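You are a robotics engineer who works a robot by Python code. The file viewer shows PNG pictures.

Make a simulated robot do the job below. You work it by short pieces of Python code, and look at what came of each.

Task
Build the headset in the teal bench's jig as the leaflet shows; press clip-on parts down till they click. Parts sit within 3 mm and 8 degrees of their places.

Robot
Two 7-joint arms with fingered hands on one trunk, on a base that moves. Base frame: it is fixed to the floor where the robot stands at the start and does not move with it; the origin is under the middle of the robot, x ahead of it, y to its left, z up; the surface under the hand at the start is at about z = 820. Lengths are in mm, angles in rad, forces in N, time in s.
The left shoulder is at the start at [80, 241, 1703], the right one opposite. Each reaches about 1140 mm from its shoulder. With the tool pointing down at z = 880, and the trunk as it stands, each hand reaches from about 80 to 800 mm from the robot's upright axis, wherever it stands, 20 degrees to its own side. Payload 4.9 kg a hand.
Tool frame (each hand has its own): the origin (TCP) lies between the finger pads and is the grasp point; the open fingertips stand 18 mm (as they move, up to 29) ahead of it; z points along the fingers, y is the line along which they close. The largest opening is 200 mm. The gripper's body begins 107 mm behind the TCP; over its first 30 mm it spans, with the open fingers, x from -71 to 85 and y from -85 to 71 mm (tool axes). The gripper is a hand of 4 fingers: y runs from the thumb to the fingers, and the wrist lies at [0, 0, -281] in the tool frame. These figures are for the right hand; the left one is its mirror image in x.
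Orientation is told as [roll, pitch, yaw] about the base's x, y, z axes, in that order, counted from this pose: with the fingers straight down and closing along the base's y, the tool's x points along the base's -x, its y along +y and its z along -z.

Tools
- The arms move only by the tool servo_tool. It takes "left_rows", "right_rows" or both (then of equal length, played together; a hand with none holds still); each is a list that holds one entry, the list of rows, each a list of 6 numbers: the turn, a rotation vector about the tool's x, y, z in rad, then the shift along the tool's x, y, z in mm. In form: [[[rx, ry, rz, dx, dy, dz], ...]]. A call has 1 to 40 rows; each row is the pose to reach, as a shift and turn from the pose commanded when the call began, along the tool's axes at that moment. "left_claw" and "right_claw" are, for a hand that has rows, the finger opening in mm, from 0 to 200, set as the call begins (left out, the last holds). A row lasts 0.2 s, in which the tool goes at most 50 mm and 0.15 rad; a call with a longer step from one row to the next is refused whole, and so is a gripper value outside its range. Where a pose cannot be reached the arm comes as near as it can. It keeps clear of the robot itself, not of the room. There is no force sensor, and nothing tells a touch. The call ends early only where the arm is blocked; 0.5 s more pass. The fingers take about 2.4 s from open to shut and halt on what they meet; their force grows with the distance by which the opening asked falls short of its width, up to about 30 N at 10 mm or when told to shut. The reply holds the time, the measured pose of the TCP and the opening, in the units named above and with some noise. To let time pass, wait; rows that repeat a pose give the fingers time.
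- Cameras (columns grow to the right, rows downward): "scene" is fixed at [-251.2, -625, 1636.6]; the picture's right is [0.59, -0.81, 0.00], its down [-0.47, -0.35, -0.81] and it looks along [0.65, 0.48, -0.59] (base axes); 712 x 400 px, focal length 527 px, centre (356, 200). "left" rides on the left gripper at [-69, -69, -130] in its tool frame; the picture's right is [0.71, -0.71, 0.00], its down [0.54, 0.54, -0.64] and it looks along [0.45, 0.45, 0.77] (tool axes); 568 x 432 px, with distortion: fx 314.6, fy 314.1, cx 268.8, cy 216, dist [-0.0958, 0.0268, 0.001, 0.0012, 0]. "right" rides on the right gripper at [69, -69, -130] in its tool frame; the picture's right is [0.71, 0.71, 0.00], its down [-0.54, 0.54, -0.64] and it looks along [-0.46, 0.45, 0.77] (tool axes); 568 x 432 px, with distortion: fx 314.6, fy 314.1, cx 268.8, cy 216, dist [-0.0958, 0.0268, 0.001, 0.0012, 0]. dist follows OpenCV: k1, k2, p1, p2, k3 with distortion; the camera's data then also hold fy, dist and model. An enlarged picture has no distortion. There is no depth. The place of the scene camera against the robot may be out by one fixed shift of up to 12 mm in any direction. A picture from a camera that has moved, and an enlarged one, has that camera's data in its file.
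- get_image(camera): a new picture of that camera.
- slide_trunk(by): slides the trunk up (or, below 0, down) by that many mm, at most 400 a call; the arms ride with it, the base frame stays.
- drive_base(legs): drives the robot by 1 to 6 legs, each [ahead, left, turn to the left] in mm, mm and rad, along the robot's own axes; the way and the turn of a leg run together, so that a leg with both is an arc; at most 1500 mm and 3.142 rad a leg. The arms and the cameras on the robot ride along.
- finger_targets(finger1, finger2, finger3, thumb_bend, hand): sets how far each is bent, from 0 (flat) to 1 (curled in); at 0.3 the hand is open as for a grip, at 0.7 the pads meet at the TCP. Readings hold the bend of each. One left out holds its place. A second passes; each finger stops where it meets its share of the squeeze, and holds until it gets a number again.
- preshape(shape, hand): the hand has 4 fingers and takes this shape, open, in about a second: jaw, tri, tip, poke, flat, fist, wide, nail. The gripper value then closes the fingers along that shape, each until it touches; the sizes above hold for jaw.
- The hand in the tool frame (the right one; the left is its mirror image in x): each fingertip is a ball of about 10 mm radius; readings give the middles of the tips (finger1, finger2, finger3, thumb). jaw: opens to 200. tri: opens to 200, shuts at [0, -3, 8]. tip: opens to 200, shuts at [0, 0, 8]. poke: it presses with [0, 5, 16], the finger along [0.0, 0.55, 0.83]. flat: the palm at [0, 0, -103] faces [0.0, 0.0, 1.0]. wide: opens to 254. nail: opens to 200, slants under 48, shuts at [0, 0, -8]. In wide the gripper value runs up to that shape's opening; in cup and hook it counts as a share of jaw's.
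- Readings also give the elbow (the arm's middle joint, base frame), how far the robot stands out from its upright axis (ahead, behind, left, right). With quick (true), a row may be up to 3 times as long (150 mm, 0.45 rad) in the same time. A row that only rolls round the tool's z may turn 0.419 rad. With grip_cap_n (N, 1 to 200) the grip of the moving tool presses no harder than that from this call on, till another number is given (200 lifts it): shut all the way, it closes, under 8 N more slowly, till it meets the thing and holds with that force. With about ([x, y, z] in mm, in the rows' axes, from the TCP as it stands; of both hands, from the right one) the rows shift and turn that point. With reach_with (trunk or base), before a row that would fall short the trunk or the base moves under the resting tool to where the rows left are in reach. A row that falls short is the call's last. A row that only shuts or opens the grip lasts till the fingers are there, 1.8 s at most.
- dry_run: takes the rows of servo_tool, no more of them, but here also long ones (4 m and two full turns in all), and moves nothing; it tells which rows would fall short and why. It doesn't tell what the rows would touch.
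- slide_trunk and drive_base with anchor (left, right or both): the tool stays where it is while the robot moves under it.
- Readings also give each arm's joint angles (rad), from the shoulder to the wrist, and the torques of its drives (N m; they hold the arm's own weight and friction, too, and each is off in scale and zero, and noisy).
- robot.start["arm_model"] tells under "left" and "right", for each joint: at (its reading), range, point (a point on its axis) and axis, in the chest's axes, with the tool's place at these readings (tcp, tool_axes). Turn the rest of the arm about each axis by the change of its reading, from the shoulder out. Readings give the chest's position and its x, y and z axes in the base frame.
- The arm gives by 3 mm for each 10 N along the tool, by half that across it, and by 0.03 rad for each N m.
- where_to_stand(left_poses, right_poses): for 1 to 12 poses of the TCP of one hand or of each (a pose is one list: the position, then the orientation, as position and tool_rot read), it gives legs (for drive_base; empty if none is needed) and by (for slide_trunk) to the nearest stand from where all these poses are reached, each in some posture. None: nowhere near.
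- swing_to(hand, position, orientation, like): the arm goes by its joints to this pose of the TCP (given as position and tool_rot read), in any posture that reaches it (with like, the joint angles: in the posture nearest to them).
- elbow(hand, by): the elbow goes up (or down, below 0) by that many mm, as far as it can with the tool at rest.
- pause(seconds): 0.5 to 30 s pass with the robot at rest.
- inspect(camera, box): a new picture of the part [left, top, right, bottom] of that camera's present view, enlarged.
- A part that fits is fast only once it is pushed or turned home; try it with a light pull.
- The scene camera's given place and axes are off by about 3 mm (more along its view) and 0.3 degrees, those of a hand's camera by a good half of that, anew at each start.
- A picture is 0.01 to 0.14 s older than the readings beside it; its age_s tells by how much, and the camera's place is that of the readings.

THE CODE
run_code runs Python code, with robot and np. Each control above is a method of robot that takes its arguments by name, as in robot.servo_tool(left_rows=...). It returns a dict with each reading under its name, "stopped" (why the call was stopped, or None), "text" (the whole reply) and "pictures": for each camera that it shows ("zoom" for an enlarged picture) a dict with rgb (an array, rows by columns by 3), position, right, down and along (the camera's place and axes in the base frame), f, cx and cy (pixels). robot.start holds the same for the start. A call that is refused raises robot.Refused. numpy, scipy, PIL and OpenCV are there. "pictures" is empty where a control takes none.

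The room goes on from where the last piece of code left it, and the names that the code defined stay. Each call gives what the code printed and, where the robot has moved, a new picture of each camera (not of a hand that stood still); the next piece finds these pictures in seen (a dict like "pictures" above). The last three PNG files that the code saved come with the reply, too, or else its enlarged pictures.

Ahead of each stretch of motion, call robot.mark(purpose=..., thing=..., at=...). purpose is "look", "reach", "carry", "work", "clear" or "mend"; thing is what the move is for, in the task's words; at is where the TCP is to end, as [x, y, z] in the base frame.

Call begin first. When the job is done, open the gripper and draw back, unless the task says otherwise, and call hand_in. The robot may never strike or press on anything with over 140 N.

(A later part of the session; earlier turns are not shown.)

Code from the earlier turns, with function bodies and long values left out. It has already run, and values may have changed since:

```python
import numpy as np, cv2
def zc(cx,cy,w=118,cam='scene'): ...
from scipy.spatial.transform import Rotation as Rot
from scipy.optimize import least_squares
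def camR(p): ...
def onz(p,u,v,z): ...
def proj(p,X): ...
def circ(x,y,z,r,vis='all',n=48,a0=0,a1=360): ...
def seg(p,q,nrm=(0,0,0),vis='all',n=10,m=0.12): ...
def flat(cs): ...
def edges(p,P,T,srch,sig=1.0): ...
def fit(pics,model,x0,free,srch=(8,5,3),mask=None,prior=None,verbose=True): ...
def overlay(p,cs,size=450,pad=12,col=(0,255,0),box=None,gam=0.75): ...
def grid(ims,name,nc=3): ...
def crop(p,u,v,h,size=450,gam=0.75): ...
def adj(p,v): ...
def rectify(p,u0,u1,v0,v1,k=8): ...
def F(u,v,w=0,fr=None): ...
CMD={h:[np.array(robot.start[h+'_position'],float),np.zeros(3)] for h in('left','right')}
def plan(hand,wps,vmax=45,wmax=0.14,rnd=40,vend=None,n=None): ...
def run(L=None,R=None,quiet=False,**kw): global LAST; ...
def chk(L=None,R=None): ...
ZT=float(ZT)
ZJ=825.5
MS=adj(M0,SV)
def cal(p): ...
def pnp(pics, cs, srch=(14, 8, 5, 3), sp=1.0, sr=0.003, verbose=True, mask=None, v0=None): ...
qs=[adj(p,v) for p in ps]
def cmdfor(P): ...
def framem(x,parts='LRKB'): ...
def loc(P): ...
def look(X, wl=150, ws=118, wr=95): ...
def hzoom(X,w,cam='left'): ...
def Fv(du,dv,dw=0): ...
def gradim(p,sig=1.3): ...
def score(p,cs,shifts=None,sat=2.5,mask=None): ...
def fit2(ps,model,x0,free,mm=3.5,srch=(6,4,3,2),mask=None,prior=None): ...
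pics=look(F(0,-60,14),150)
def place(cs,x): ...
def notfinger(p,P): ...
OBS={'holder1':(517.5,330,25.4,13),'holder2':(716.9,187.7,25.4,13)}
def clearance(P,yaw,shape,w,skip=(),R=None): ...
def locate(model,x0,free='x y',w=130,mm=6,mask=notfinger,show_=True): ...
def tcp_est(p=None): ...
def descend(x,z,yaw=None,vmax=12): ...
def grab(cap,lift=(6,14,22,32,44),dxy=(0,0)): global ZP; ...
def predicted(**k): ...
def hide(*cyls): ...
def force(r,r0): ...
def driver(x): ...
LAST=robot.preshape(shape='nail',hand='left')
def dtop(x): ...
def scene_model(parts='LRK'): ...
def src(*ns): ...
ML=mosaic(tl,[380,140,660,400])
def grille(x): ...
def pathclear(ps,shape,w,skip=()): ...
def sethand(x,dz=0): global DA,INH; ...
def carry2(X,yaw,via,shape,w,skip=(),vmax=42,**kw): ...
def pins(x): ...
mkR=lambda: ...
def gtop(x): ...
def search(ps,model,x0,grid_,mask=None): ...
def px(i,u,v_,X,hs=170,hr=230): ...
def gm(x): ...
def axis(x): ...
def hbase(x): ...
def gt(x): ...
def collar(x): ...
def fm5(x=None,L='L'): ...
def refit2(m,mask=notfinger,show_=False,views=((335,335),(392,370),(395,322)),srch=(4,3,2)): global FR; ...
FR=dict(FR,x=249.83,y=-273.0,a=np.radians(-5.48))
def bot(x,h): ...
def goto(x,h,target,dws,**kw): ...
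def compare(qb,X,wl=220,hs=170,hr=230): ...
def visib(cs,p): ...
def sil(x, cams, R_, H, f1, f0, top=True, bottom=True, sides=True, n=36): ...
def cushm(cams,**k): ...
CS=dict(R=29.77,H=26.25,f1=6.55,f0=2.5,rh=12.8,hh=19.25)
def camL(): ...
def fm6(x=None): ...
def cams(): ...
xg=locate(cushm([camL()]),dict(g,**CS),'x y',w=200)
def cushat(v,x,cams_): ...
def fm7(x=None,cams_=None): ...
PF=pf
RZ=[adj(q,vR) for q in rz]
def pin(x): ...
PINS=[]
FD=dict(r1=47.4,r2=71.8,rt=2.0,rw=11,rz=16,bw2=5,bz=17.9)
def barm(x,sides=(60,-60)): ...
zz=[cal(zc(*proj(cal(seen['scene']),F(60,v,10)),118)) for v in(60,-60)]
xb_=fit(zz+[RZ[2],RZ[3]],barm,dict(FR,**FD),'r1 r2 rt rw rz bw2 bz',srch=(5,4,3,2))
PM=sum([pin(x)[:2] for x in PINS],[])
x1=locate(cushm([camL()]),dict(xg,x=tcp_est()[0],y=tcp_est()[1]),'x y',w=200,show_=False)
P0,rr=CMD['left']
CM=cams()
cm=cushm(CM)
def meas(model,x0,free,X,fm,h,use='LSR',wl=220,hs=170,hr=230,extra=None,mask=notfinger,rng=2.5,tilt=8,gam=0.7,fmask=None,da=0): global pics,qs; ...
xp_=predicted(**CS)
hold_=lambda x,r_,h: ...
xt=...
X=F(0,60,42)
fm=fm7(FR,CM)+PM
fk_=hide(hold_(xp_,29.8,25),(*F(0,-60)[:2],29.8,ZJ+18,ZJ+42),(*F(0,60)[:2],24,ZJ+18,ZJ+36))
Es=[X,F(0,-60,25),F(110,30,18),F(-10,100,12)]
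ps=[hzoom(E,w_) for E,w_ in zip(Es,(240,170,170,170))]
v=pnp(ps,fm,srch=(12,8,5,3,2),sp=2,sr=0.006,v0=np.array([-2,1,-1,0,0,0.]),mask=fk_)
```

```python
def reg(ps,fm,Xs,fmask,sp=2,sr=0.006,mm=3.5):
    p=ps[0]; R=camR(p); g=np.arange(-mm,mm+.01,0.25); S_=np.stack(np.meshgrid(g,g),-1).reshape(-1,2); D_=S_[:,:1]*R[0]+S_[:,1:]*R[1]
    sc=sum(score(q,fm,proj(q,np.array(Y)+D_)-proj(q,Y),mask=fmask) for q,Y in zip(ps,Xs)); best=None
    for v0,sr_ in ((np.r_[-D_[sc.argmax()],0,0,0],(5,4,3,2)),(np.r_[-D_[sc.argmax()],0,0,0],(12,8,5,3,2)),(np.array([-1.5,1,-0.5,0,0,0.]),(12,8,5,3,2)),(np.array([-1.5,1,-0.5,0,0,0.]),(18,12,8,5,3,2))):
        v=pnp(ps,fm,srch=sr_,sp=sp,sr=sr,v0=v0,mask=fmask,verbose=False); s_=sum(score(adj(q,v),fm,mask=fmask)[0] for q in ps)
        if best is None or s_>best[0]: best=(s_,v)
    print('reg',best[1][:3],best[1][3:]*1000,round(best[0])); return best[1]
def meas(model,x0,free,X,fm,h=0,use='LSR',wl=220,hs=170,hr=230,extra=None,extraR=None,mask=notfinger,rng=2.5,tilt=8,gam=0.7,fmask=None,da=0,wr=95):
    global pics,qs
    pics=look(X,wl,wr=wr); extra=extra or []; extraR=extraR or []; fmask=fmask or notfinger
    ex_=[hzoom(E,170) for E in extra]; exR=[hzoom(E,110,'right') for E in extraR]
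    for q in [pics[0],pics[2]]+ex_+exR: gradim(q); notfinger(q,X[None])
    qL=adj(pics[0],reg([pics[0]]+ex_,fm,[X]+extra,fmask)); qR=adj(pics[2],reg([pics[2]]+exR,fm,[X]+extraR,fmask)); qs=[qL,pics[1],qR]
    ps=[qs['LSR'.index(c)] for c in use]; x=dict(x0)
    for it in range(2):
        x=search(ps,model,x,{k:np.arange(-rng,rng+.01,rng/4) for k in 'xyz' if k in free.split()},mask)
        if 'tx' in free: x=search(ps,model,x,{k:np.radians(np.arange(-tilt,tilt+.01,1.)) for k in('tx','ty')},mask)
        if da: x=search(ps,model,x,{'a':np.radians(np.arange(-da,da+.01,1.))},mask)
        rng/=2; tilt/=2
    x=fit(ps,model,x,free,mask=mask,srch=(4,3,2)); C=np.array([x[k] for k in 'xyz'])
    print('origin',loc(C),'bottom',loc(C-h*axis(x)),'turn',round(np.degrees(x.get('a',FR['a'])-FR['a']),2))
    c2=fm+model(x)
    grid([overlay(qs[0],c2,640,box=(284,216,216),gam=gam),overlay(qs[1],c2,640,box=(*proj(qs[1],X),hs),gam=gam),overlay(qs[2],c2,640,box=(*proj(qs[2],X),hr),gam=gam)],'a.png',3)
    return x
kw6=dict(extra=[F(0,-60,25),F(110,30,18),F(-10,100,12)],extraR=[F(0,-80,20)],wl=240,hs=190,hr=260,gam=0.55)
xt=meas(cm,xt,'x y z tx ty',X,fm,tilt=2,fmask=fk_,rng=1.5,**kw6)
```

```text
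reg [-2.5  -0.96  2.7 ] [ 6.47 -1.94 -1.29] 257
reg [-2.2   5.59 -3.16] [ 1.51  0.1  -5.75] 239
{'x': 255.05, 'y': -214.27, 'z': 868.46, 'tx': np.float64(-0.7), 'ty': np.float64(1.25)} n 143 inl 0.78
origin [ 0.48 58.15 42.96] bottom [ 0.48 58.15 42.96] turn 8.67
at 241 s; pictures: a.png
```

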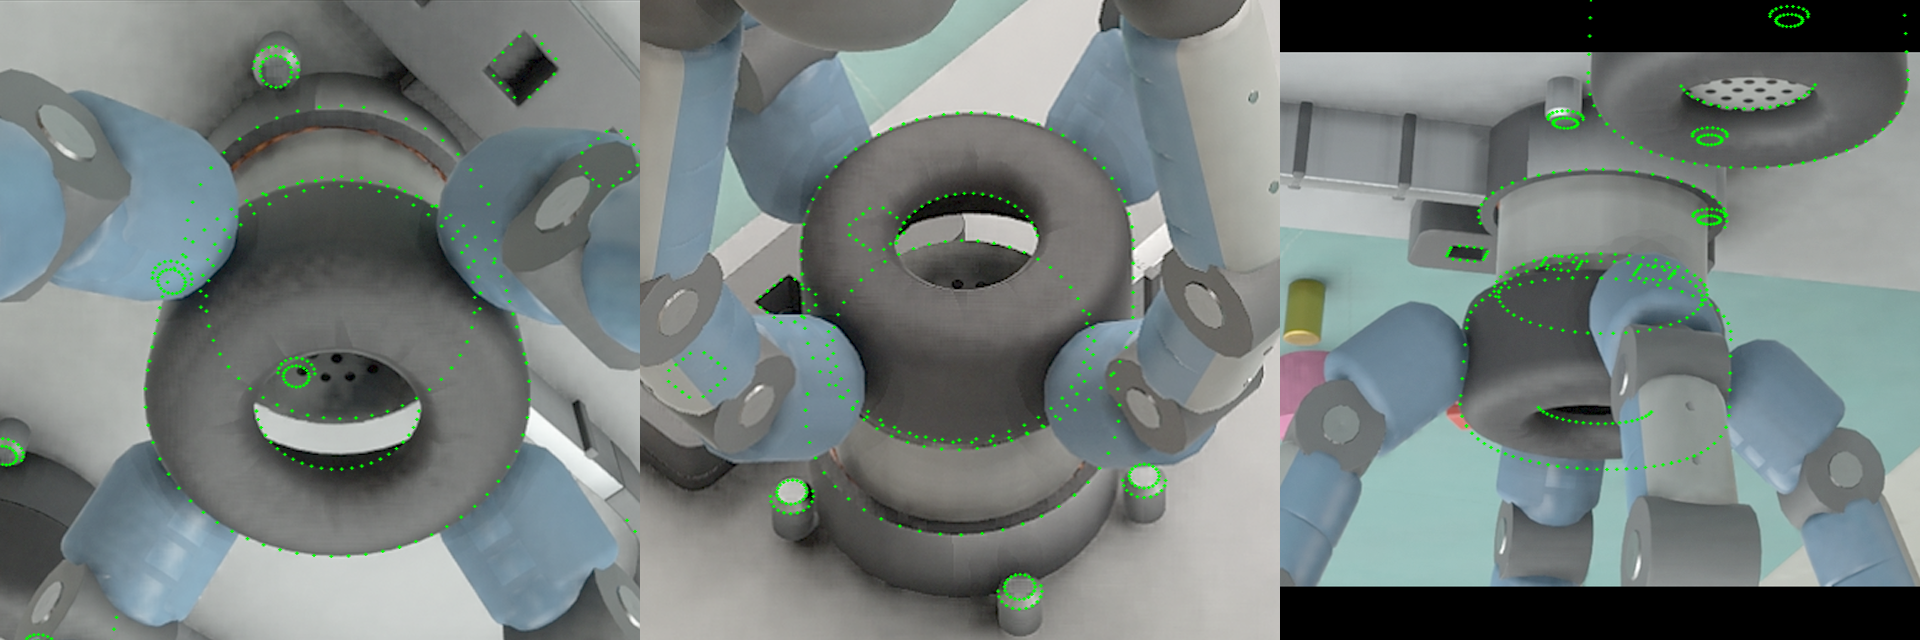

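```python
def tiltm(cs,t,c):
    R=Rot.from_rotvec([t[3],t[4],t[5]]).as_matrix()
    return [((P-c)@R.T+c+t[:3],T_@R.T,N@R.T,v_) for P,T_,N,v_ in cs]
def bundle(groups,cs_move,cs_fix,c,mask=None,srch=(5,4,3,2),pt=(3,3,3,.03,.03,.03)):
    # groups: list of (pictures, sp, sr) with a shared camera correction (sp None: fixed)
    n=len(groups); z=np.zeros(6+6*n)
    for s_ in srch:
        cs=tiltm(cs_move,z[:6],c)+cs_fix; P,T_=flat(cs); obs=[]
        for i,(ps,sp,sr) in enumerate(groups):
            for p in ps:
                q=adj(p,z[6+6*i:12+6*i]); e,nn,ok,b=edges(q,P,T_,s_); ok&=visib(cs,q)
                if mask is not None: ok&=mask(q,P)
                obs.append((i,p,e,nn,ok))
        def f(z):
            P,_=flat(tiltm(cs_move,z[:6],c)+cs_fix); r=[((proj(adj(p,z[6+6*i:12+6*i]),P)-e)*nn).sum(1)[ok] for i,p,e,nn,ok in obs]
            for i,(ps,sp,sr) in enumerate(groups): r+=[z[6+6*i:9+6*i]/(sp or 0.01)*0.7,z[9+6*i:12+6*i]/(sr or 1e-5)*0.7]
            return np.concatenate(r+[z[:6]/np.array(pt)])
        o_=least_squares(f,z,loss='cauchy',f_scale=0.8,x_scale=[1,1,1,.003,.003,.003]*(n+1)); z=o_.x
    print('frame',z[:3],np.degrees(z[3:6]),'inl %.2f'%(np.abs(o_.fun)<1).mean(),[np.r_[z[6+6*i:9+6*i],z[9+6*i:12+6*i]*1000] for i in range(n)]); return z
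PMF=sum([pin(x) for x in PINS],[])
mk0=hide((*F(0,-60)[:2],29,ZJ,ZJ+42),(*F(0,60)[:2],24,ZJ+18,ZJ+36),(*F(0,60)[:2],28,ZJ,ZJ+17))
zb=bundle([(PF,None,None),(RZ,3,0.01)],fm7(FR,CM),PMF,F(0,0,0),mask=mk0)
cs=tiltm(fm7(FR,CM),zb[:6],F(0,0,0))+PMF
grid([overlay(adj(RZ[0],zb[12:18]),cs,900,box=(284,216,216),gam=0.6),overlay(adj(RZ[1],zb[12:18]),cs,900,box=(284,216,216),gam=0.6)],'a.png',2)
```

```text
frame [-0.78 -0.52  0.98] [-0.09  0.25 -0.04] inl 0.91 [array([-0.  , -0.  , -0.01, -0.  ,  0.01, -0.  ]), array([ 0.71, -0.63,  1.49, -1.58,  6.17,  0.2 ])]
at 241 s; pictures: a.png
```

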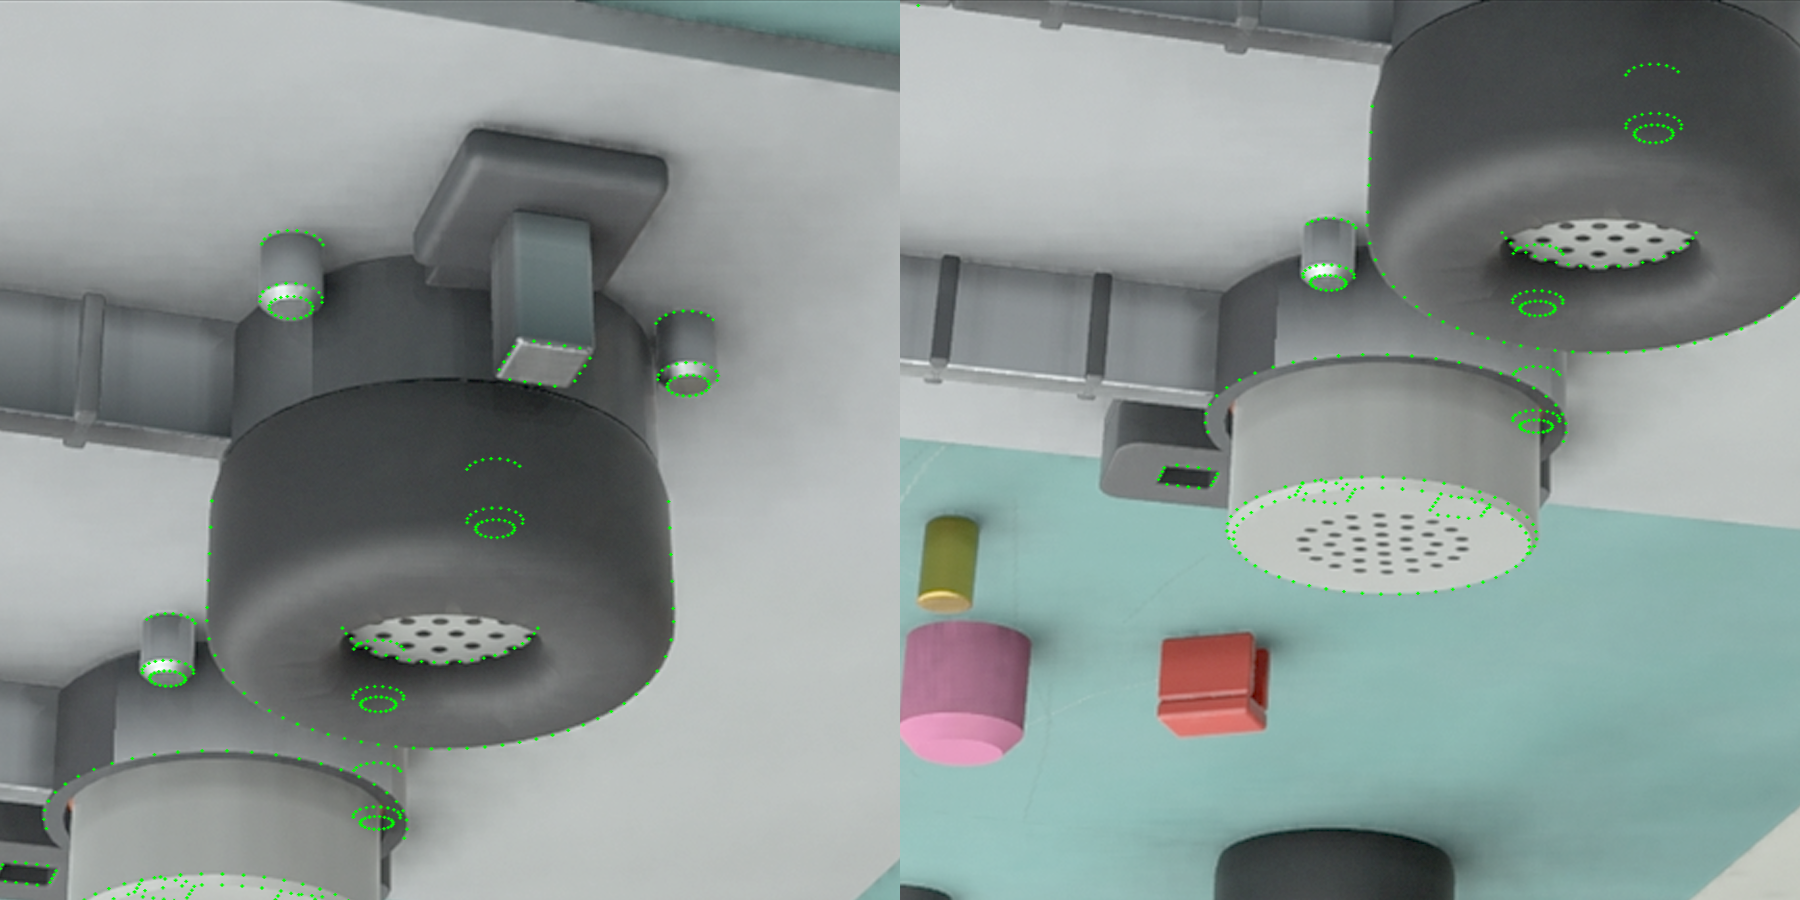

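```python
sh_=np.array([0.78,0.52,-0.98])
PM=[(P+sh_,T_,N,v_) for P,T_,N,v_ in PM]; PMF=[(P+sh_,T_,N,v_) for P,T_,N,v_ in PMF]
fm=fm7(FR,CM)+PM
xt=meas(cm,dict(xt,**dict(zip('xyz',F(1.3,59.2,41.3)))),'x y z tx ty',X,fm,tilt=2,fmask=fk_,rng=1.5,**kw6)
```

```text
reg [-2.2   1.64 -1.02] [-6.29 -7.04 -4.23] 263
reg [ 1.32  2.02 -1.07] [ 0.48  1.65 -0.35] 269
{'x': 255.89, 'y': -213.05, 'z': 866.78, 'tx': np.float64(0.6), 'ty': np.float64(0.94)} n 163 inl 0.88
origin [ 1.2  59.45 41.28] bottom [ 1.2  59.45 41.28] turn 8.67
at 241 s; pictures: a.png
```

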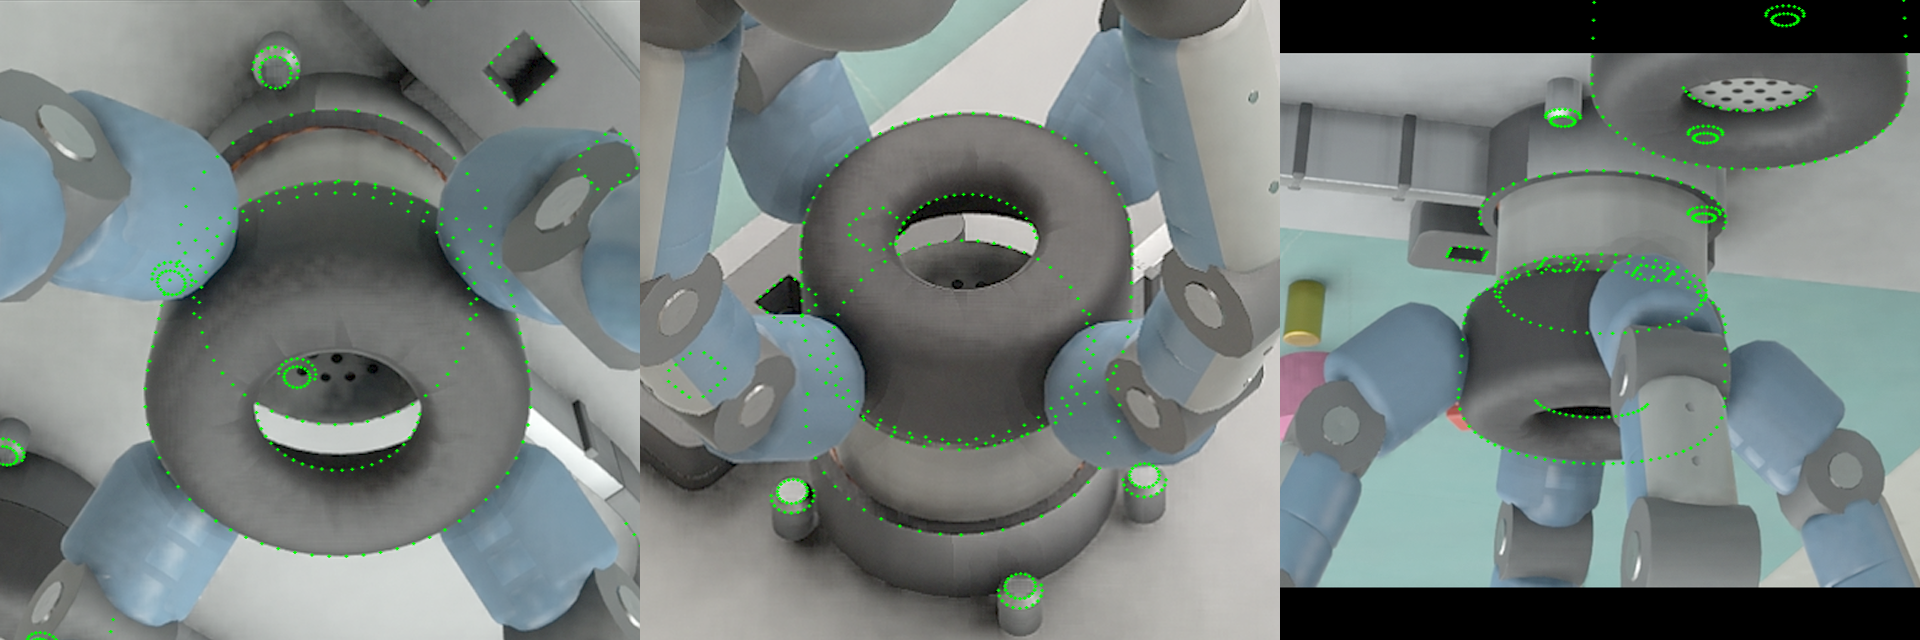

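```python
r0=LAST
xt=goto(xt,0,(0.0,59.8),[-0.3,-1.2,-3.5,-6.5,-9.5])
if force(LAST,r0)[2]<1.5:
    robot.mark(purpose='work',thing='second cushion: press it home',at=[float(v) for v in F(0,60,41)])
    P0,rr=CMD['left']
    r=run([(P0+Fv(0,0,-d),rr) for d in (3,7,11,14,17,20,23,24,24)]); print(r['left_fingertips'],force(r,r0))
    xt=dict(xt,**dict(zip('xyz',F(0,60,18))))
xt=meas(cm,xt,'x y z',F(0,60,30),fm,fmask=hide(hold_(xt,29.8,25),(*F(0,-60)[:2],29.8,ZJ+18,ZJ+42)),rng=1.5,**kw6)
qs_before=qs
```

```text
shift [-1.2   0.35]
left t 242.6 pos [ 255.1 -209.4  880.6] -cmd [-1.19  0.63  1.93] rot err mrad [-2.11 -0.75 -1.42] w 51.0 stopped None
[[-35.7, 0.4, 7.3], [0.8, 39.8, 8.0], [38.2, -0.4, 8.6], [0.4, -33.8, 8.1]] force [-0.3  -0.39 -1.33]
left t 244.5 pos [ 254.7 -211.2  864.7] -cmd [-1.59 -1.17 10.03] rot err mrad [-5.09 -0.37 -3.42] w 53.0 stopped None
[[-34.9, -0.1, 6.0], [-0.3, 38.1, 8.0], [38.7, 0.0, 6.5], [0.4, -33.8, 8.1]] [-1.01  4.58 18.38]
reg [1.34 0.49 4.02] [ 2.17 16.62  0.38] 183
reg [ 0.74  2.24 -1.35] [ 0.94  1.88 -1.41] 155
{'x': 254.74, 'y': -212.4, 'z': 843.38} n 156 inl 0.83
origin [-0.01 59.98 17.88] bottom [-0.01 59.98 17.88] turn 8.67
at 245 s; pictures: scene, left, a.png
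```

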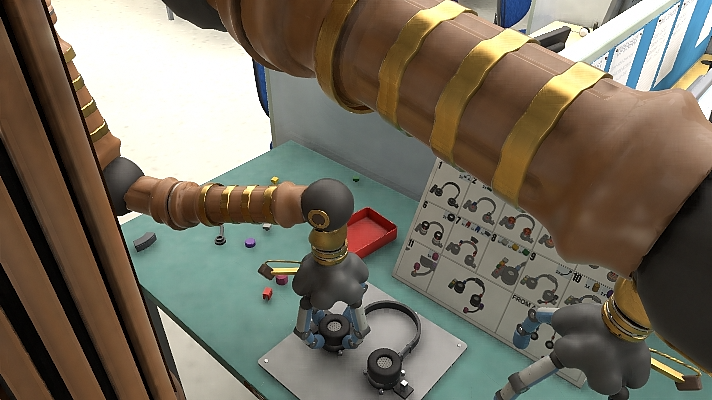

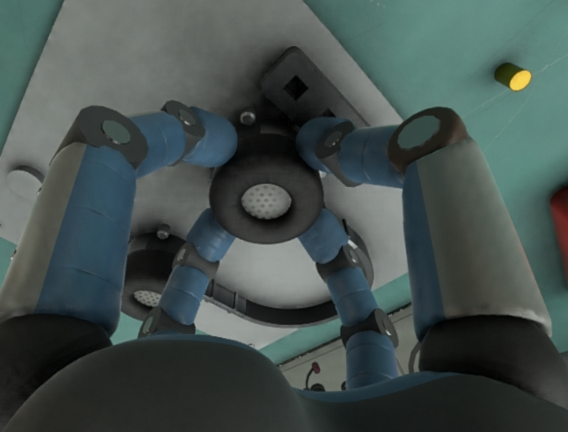

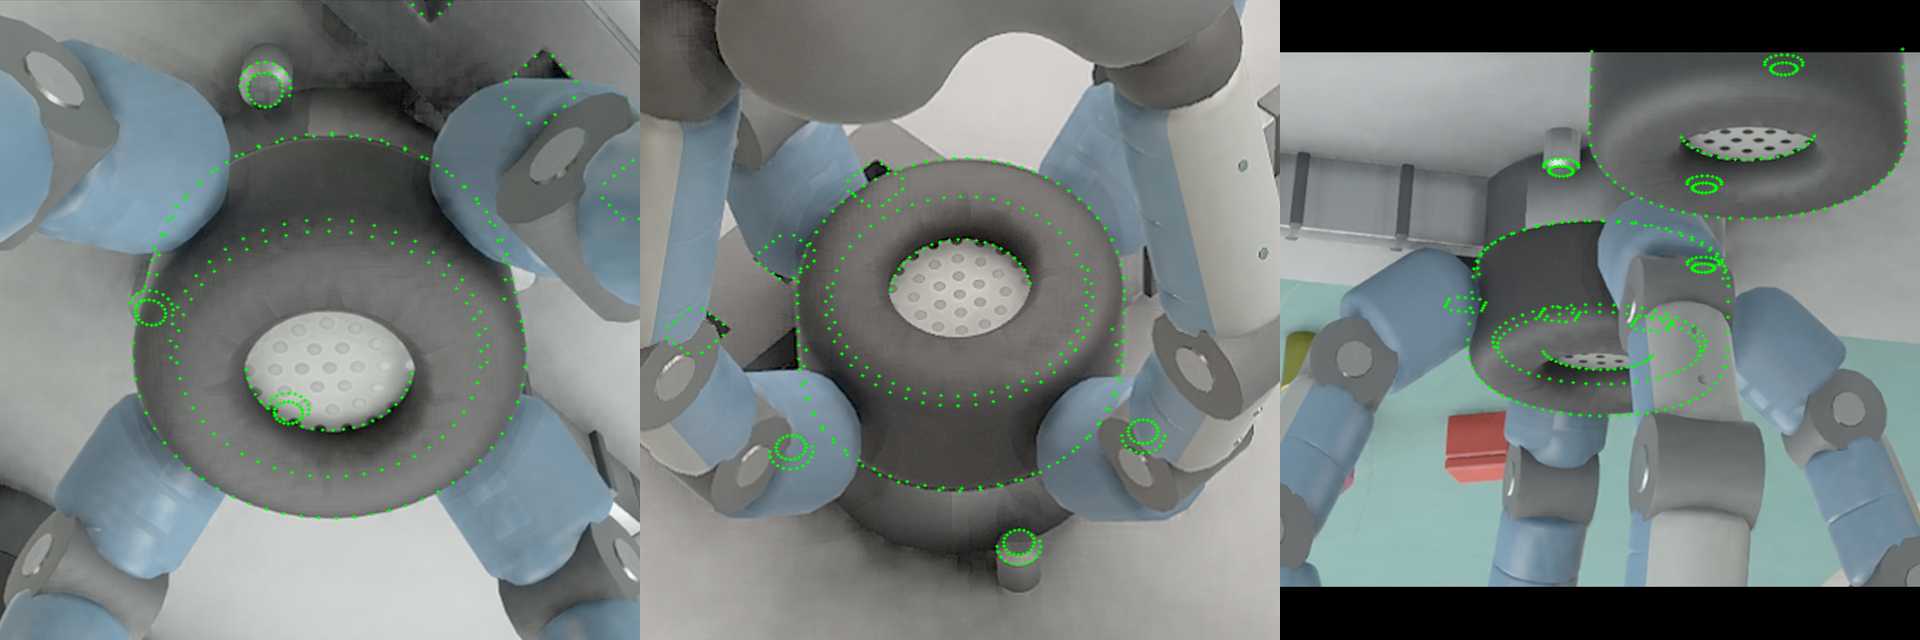

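```python
robot.mark(purpose='work',thing='second cushion: light pull',at=[float(v) for v in F(0,60,43)])
P0,rr=CMD['left']
r=run([(P0+Fv(0,0,d),rr) for d in (4,8,10.3,11.2)]); print(r['left_fingertips'],force(r,r0))
compare(qs_before,F(0,60,30),hs=190,hr=260)
```

```text
left t 245.8 pos [ 255.  -210.3  867.6] -cmd [-1.29 -0.27  1.73] rot err mrad [-2.85  1.36 -3.42] w 52.3 stopped None
[[-35.3, 0.9, 7.2], [0.4, 39.2, 8.3], [38.7, 0.0, 6.5], [-0.4, -33.4, 8.1]] [-0.42 -1.   -1.59]
at 246 s; pictures: scene, a.png
```

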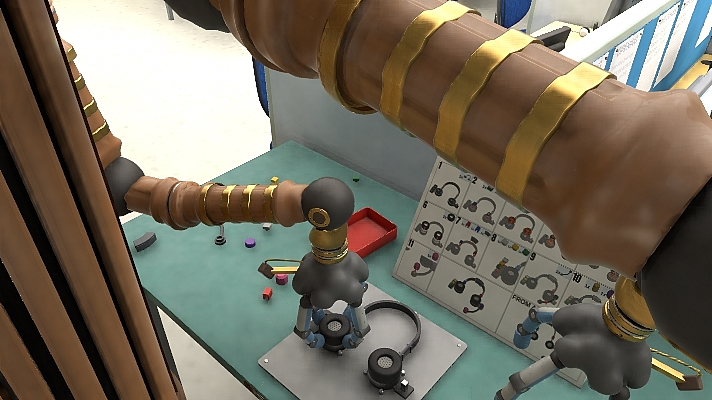

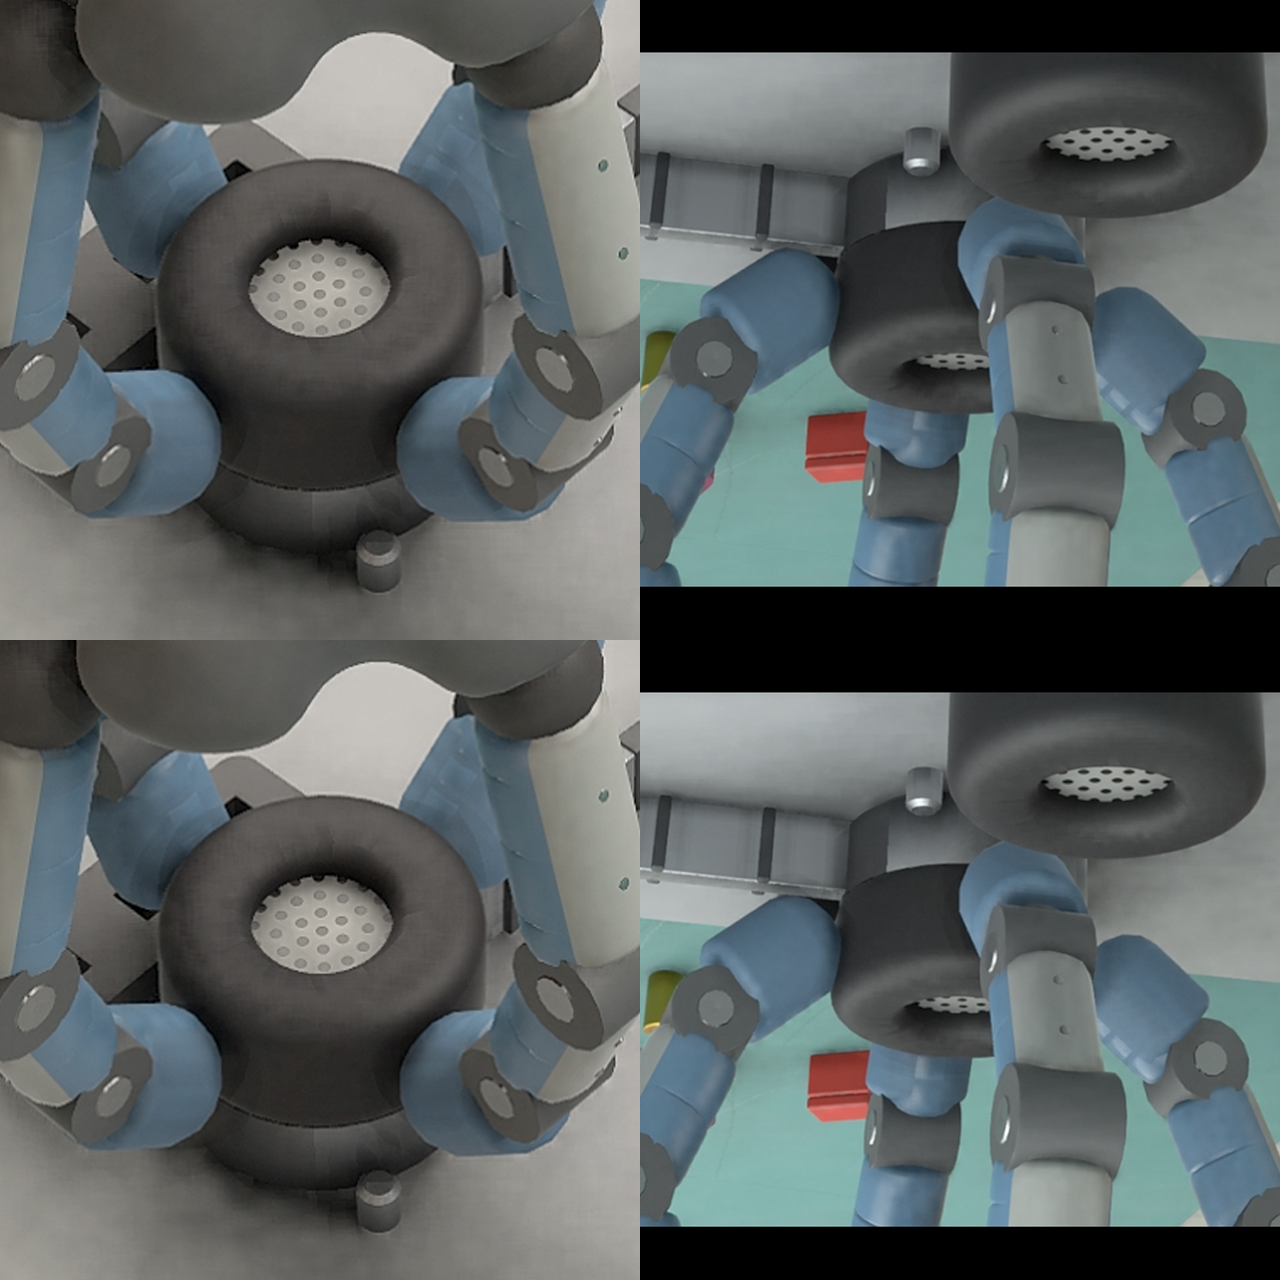

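```python
def sz(X,w=118):
    p=cal(robot.get_image(camera='scene')['pictures']['scene']); return cal(zc(*proj(p,X),w))
Xr=[265.5,-28,ZT+9]; Xb=[436.5,263.5,ZT+9]; Xp=[216,315,ZT+10]
qr=sz(Xr); qp=sz(Xp)
qrr=adj(hzoom(Xr,95,'right'),np.r_[1.3,2,-1.07,0.0005,0.0016,-0.0004])
ims=[crop(qr,*proj(qr,Xr),55,600),crop(RZ[1],*proj(RZ[1],Xr),55,600),crop(MS,*proj(MS,Xb),50,600),crop(qp,*proj(qp,Xp),90,600,gam=0.55),cv2.resize(rectify(ML,100,170,140,172,k=12),(600,274)),]
ims[-1]=np.vstack([ims[-1],cv2.resize(rectify(ML,108,160,118,158,k=12),(424,326))[:,:424].repeat(1,0).tolist() and np.pad(cv2.resize(rectify(ML,108,160,118,158,k=12),(424,326)),((0,0),(0,176),(0,0)))])
ims.append(cv2.resize(rectify(ML,140,205,35,100,k=10),(600,600)))
grid(ims,'b.png',3)
```

```text
at 246 s; pictures: b.png
```

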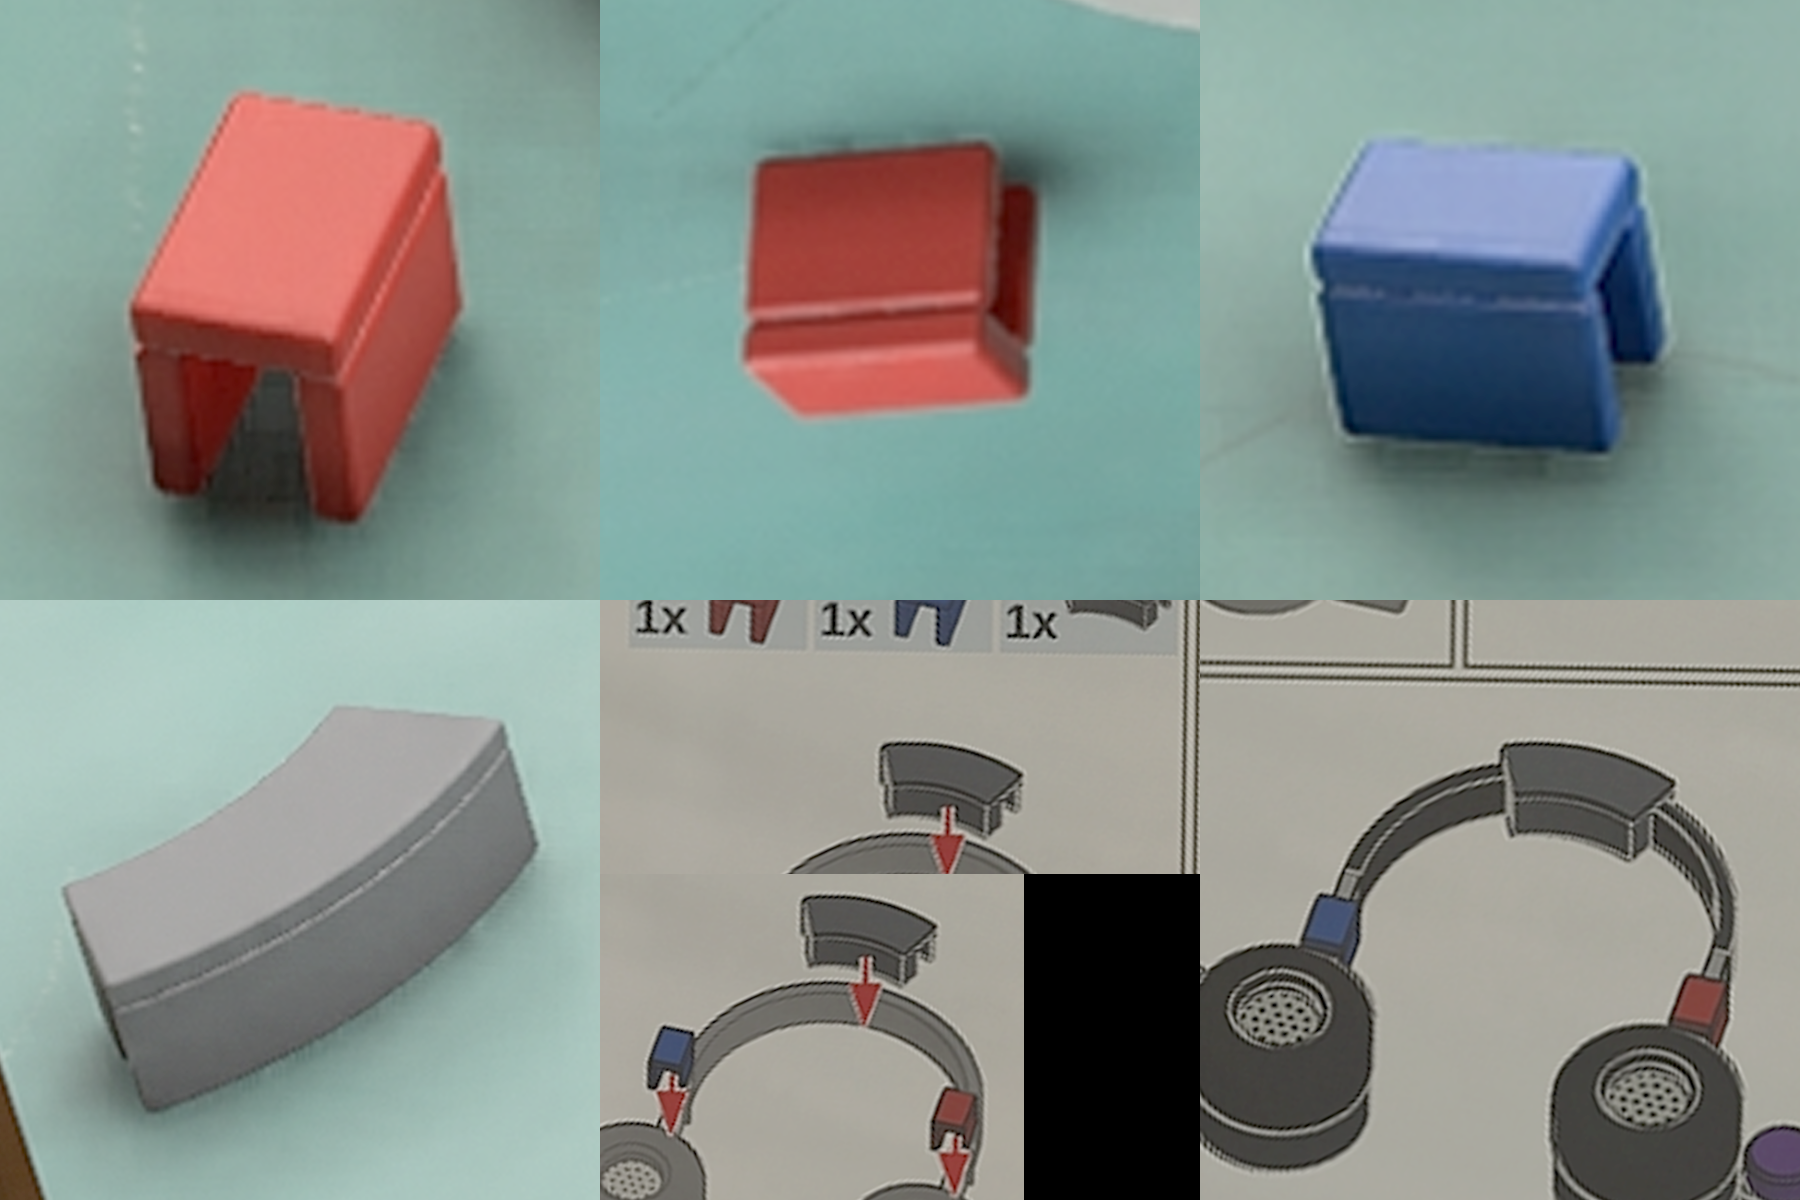

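```python
def rbox(x,cams_,lx,ly,z0,z1,b=0.7,skip=(),c=(0,0),n=6):
    Rm=Rot.from_euler('zxy',[x.get('a',0),x.get('tx',0),x.get('ty',0)]).as_matrix(); o_=np.array([x['x'],x['y'],x['z']])+Rm@[c[0],c[1],(z0+z1)/2]
    hs_=np.array([lx/2-b,ly/2-b,(z1-z0)/2-b]); out=[]; I=np.eye(3); t=np.linspace(-0.8,0.8,n)[:,None]
    for C in cams_:
        c_=Rm.T@(np.array(C)-o_)
        for k in range(3):
            i,j=[m for m in range(3) if m!=k]
            for si in(-1,1):
                for sj in(-1,1):
                    mid=si*hs_[i]*I[i]+sj*hs_[j]*I[j]; d=c_-mid; nrm=np.cross(I[k],d); nrm/=np.linalg.norm(nrm)
                    if nrm@(si*I[i]+sj*I[j])<0: nrm=-nrm
                    isil=(si*d[i]>0)!=(sj*d[j]>0)
                    if (k==1 and sj==-1 and 'ends' in skip) or (k!=2 and sj==-1 and 'bottom' in skip): isil=False
                    P=mid+b*nrm+t*hs_[k]*I[k]
                    out.append((o_+P@Rm.T,np.tile(Rm[:,k],(n,1)),np.tile(Rm@nrm,(n,1)),np.array(C) if isil else 'none'))
    return out
def clipm(cams_): return lambda x: rbox(x,cams_,x['lx'],x['ly'],0,x['h'],0.7,('ends',))
x0=dict(x=265.5,y=-28,z=ZT,a=0.42,lx=20,ly=13,h=17)
m=clipm([qr['position'],RZ[1]['position']])
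q2=adj(RZ[1],zb[12:18]); q2['position']=q2['position']+sh_
xr=fit2([qr,q2],m,x0,'x y z a lx ly h',mm=2)
m2=clipm([MS['position']]); xbl=fit2([MS],m2,dict(xr,x=436.5,y=263.5,z=ZT,a=-1.056),'x y a',mm=2)
def padm0(x):
    # origin under the middle of the outer wall's arc chord; local x points from the arc's centre outwards
    ro,ri,al,h=x['ro'],x['ri'],np.degrees(x['al']),x['h']; cx=-60
    cs=[circ(cx,0,h,ro,'all',20,-al*0.93,al*1.03),circ(cx,0,h,ri,'all',20,-al*0.93,al*1.03),circ(cx,0,0,ro,'near',20,-al*0.93,al*1.03),circ(cx,0,0,ri,'far',20,-al*0.93,al*1.03)]
    for s_ in(-1,1):
        e=np.array([np.cos(x['al']),s_*np.sin(x['al']),0]); nn=np.array([-np.sin(x['al']),s_*np.cos(x['al']),0]); c0=np.array([cx,0,0])
        cs.append(seg(c0+e*ri+[0,0,h],c0+e*ro+[0,0,h],nn,'all',8))
        cs.append(seg(c0+e*ro,c0+e*ro+[0,0,h],e,'near',6)); cs.append(seg(c0+e*ri,c0+e*ri+[0,0,h],-e,'near',6))
    return place(cs,x)
pc_=[onz(qp,*(proj(qp,Xp)-90+np.array(uv_)*0.3),ZT+19) for uv_ in((63,287),(108,385),(503,120),(335,107))]; print(np.array(pc_))
mid=np.mean(pc_,0); ch=(pc_[2]+pc_[3]-pc_[0]-pc_[1])/2; a_=np.arctan2(ch[1],ch[0])-np.pi/2
x0=dict(x=mid[0],y=mid[1]-3,z=ZT,a=a_,ro=67,ri=46,al=0.41,h=19)
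xp=fit([qp],padm0,x0,'x y a ro ri al h',srch=(12,8,5,3,2),prior=dict(ro=1))
grid([overlay(qr,m(xr),500),overlay(q2,m(xr),500),overlay(MS,m2(xbl),500),overlay(qp,padm0(xp),500,gam=0.55)],'b.png',4)
```

```text
{'x': 266.19, 'y': -26.69, 'z': 817.6, 'a': np.float64(23.79), 'lx': 19.33, 'ly': 13.91, 'h': 16.62} n 60 inl 0.90
{'x': 436.91, 'y': 265.17, 'a': np.float64(-61.99)} n 30 inl 0.97
[[196.14 328.01 838.26]
 [188.86 309.24 838.26]
 [244.52 312.73 838.26]
 [234.42 330.44 838.26]]
{'x': 215.83, 'y': 310.09, 'a': np.float64(-86.64), 'ro': 66.09, 'ri': 45.37, 'al': 0.45, 'h': 19.53} n 89 inl 0.97
at 246 s; pictures: b.png
```

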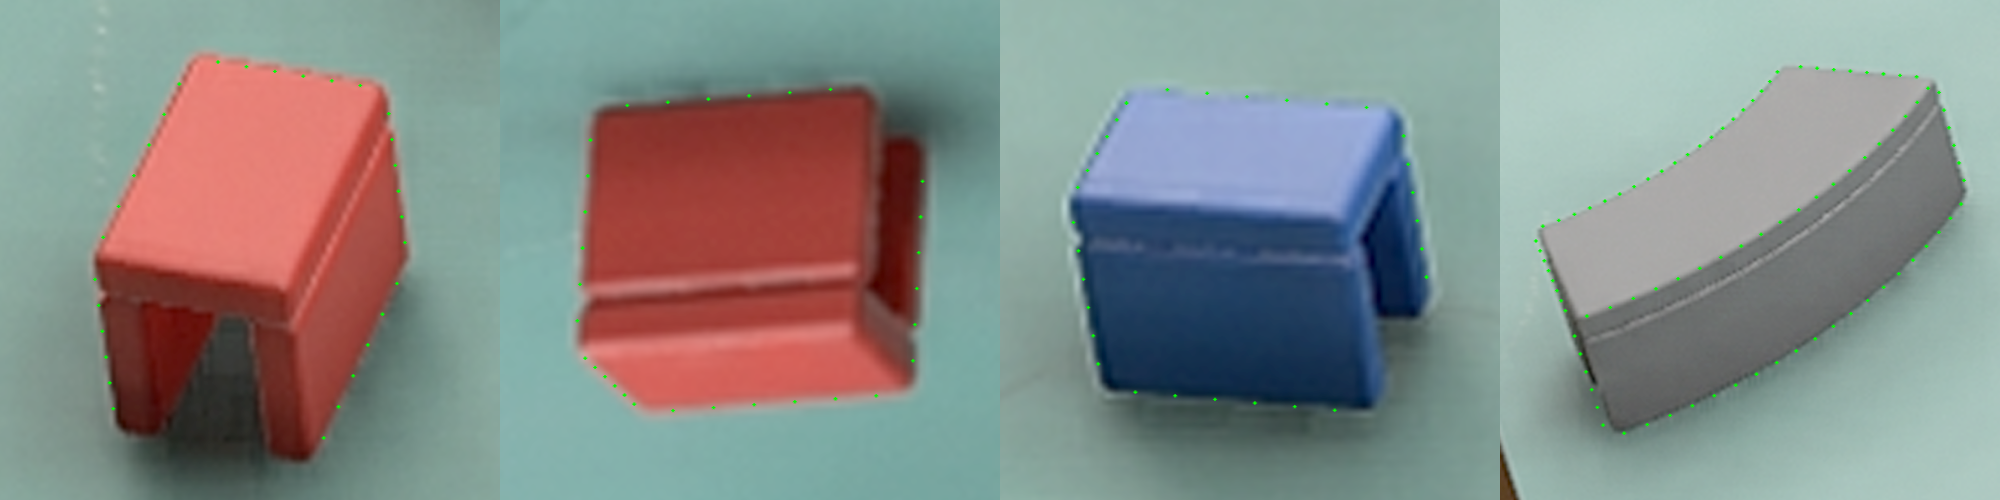

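```python
CD=dict(lx=19.7,ly=13.7,h=16.8)
P0,rr=CMD['left']
robot.mark(purpose='clear',thing='second cushion',at=[258,-170,925])
r=run([(P0+Fv(0,0,-1.5),rr)])
P0,rr=CMD['left']
r=run([(P0,rr),(P0,rr),(P0+[0,0,1.5],rr),(P0+[0,0,7],rr),(P0+[0,0,20],rr),(P0+[0,4,38],rr),(P0+[1,16,51],rr+[0,0,0.03]),(P0+[2,28,56],rr+[0,0,0.06])],left_claw=84,grip_cap_n=20)
g=dict(xr,x=265.3,y=-27.5,z=ZT,**CD); Y=g['a']-np.pi
robot.mark(purpose='reach',thing='red clip',at=[g['x'],g['y'],840])
r=robot.preshape(shape='tip',hand='left')
T=cmdfor([g['x']+1.5,g['y'],864]); P0,rr=CMD['left']
ps=plan('left',[(np.r_[T[:2]-[0,15],915],(0,0,Y)),(np.r_[T[:2],885],(0,0,Y)),(T,(0,0,Y))],rnd=50,n=14)
print(len(ps),min(pathclear(ps,'tip',np.clip(200-np.arange(len(ps))*12,34,200),('red',))),clearance([g['x'],g['y'],840],Y,'tip',34,('red',)),chk(ps)[:25])
r=run(ps,left_claw=34,grip_cap_n=20); print(r['left_fingertips'])
xg=locate(clipm([camL()]),g,'x y a',w=120); print(tcp_est())
```

```text
left t 246.2 pos [ 255.3 -210.5  865.9] -cmd [-0.99 -0.47  1.53] rot err mrad [-2.85  1.36 -3.42] w 52.0 stopped None
left t 249.3 pos [ 259.1 -181.9  920.4] -cmd [0.81 0.13 0.03] rot err mrad [ 0.87 -2.06 -3.42] w 85.2 stopped None
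14 (28.0, 'foam') (25.0, 'foam') every row is in reach
lef
left t 253.6 pos [268.1 -28.  866.5] -cmd [-0.5 -1.1  3.5] rot err mrad [-1.1   4.98 -1.68] w 34.1 stopped None
[[-143.4, 0.2, -10.1], [-0.6, 26.3, 7.6], [146.0, 0.1, -12.7], [-0.5, -27.2, 7.8]]
{'x': 266.44, 'y': -28.52, 'a': np.float64(23.65)} n 30 inl 0.97
[267.88 -27.85 865.09]
at 254 s; pictures: scene, left, a.png
```

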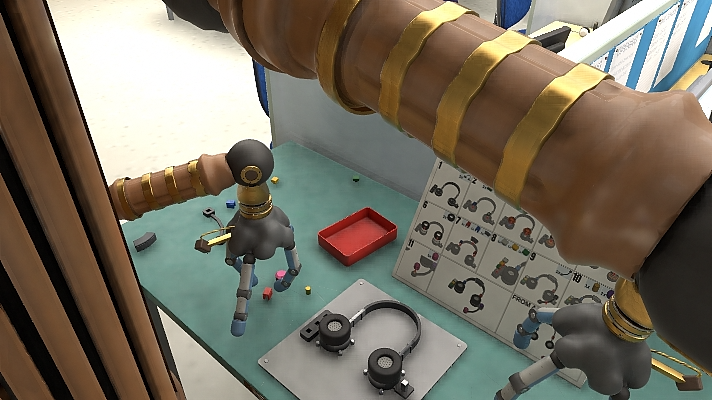

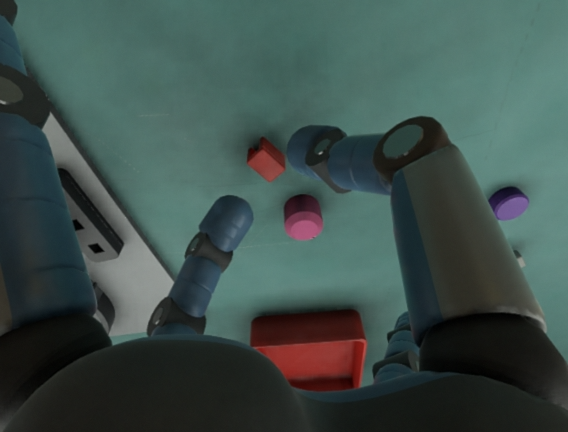

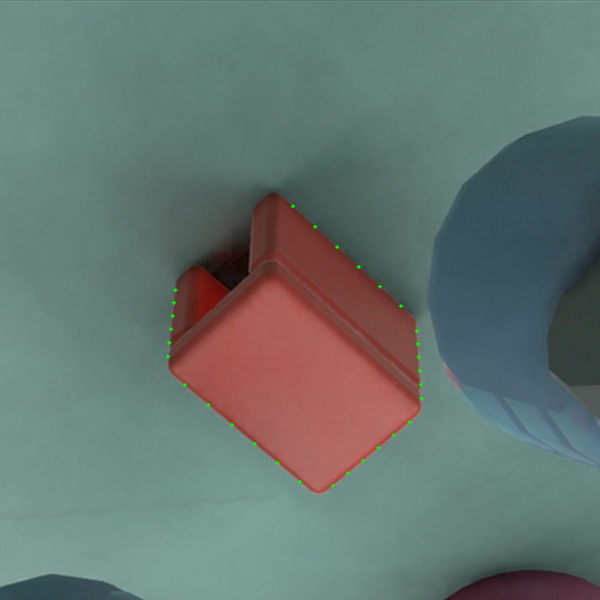

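```python
CM=cams()
def fm8(x=None,cams_=None,parts='KPB'):
    x=x or FR; cams_=cams_ or CM
    return framem(x,parts)+cushat(-60,x,cams_)+cushat(60,x,cams_)
def cmask(*more): return hide((*F(0,-60)[:2],29,ZJ,ZJ+42),(*F(0,60)[:2],29,ZJ,ZJ+42),*more)
def cmask2(*more): return hide((*F(0,-60)[:2],27,ZJ,ZJ+39),(*F(0,60)[:2],27,ZJ,ZJ+39),*more)
PF=refit2(fm8,cmask2(),False)
rz=[hzoom(X,110,'right') for X in (F(0,-70,18),F(0,70,18),F(62,-60,10),F(62,60,10))]
vR=reg(rz,fm8()+PMF,[F(0,-70,18),F(0,70,18),F(62,-60,10),F(62,60,10)],cmask2()); RZ=[adj(q,vR) for q in rz]
zz=[sz(F(60,v,10)) for v in(60,-60)]
FD=dict(r1=47.7,r2=72,rt=2.4,rw=10.5,bw2=5.2,bz=17.9,bv=60,b0=-1)
def barm(x,sides=(1,-1),cams_=None):
    out=[]; cams_=cams_ or CM
    for s_ in sides:
        v=s_*x['bv']
        for a,b in((36,x['r1']-2.5),(x['r1']+2.5,x['r2']-4.5),(x['r2']+2.5,83)):
            cs=rbox(x,cams_,b-a+1,x['bw2'],x['b0'],x['bz'],0.5,c=((a+b)/2,v),n=4)
            out+=[c for i,c in enumerate(cs) if i%12<4]
        for u in(x['r1'],x['r2']):
            for t in(-1,1):
                f=lambda u,v,w:F(u,v,w,x); V=f(0,1,0)-f(0,0,0); U=f(1,0,0)-f(0,0,0); ve=v+t*(x['rw']/2-0.1)
                out.append(seg(f(u-x['rt']/2,ve,x['bz']),f(u+x['rt']/2,ve,x['bz']),t*V,'far',2,0.3))
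                out.append(seg(f(u-x['rt']/2,ve,x['b0']),f(u+x['rt']/2,ve,x['b0']),t*V,'near',2,0.3))
                for k in(-1,1): out.append(seg(f(u+k*x['rt']/2,ve,1),f(u+k*x['rt']/2,ve,x['bz']-1),t*V,'near',4))
    return out
xb_=fit(zz+RZ[2:],barm,dict(FR,**FD),'r1 r2 rt rw bw2 bz bv b0',srch=(4,3,2),mask=cmask())
grid([overlay(zz[0],barm(xb_,(1,)),640,pad=5),overlay(zz[1],barm(xb_,(-1,)),640,pad=5),overlay(RZ[2],barm(xb_),640,pad=5)],'a.png',3)
```

```text
{'x': 249.57, 'y': -272.58, 'a': np.float64(-5.42)} n 325 inl 0.81
reg [-1.37  1.09  0.92] [-0.98 -9.7  -1.28] 593
{'r1': 48.07, 'r2': 72.37, 'rt': 2.79, 'rw': 9.53, 'bw2': 6.25, 'bz': 17.45, 'bv': 59.93, 'b0': -0.57} n 305 inl 0.87
at 254 s; pictures: a.png
```

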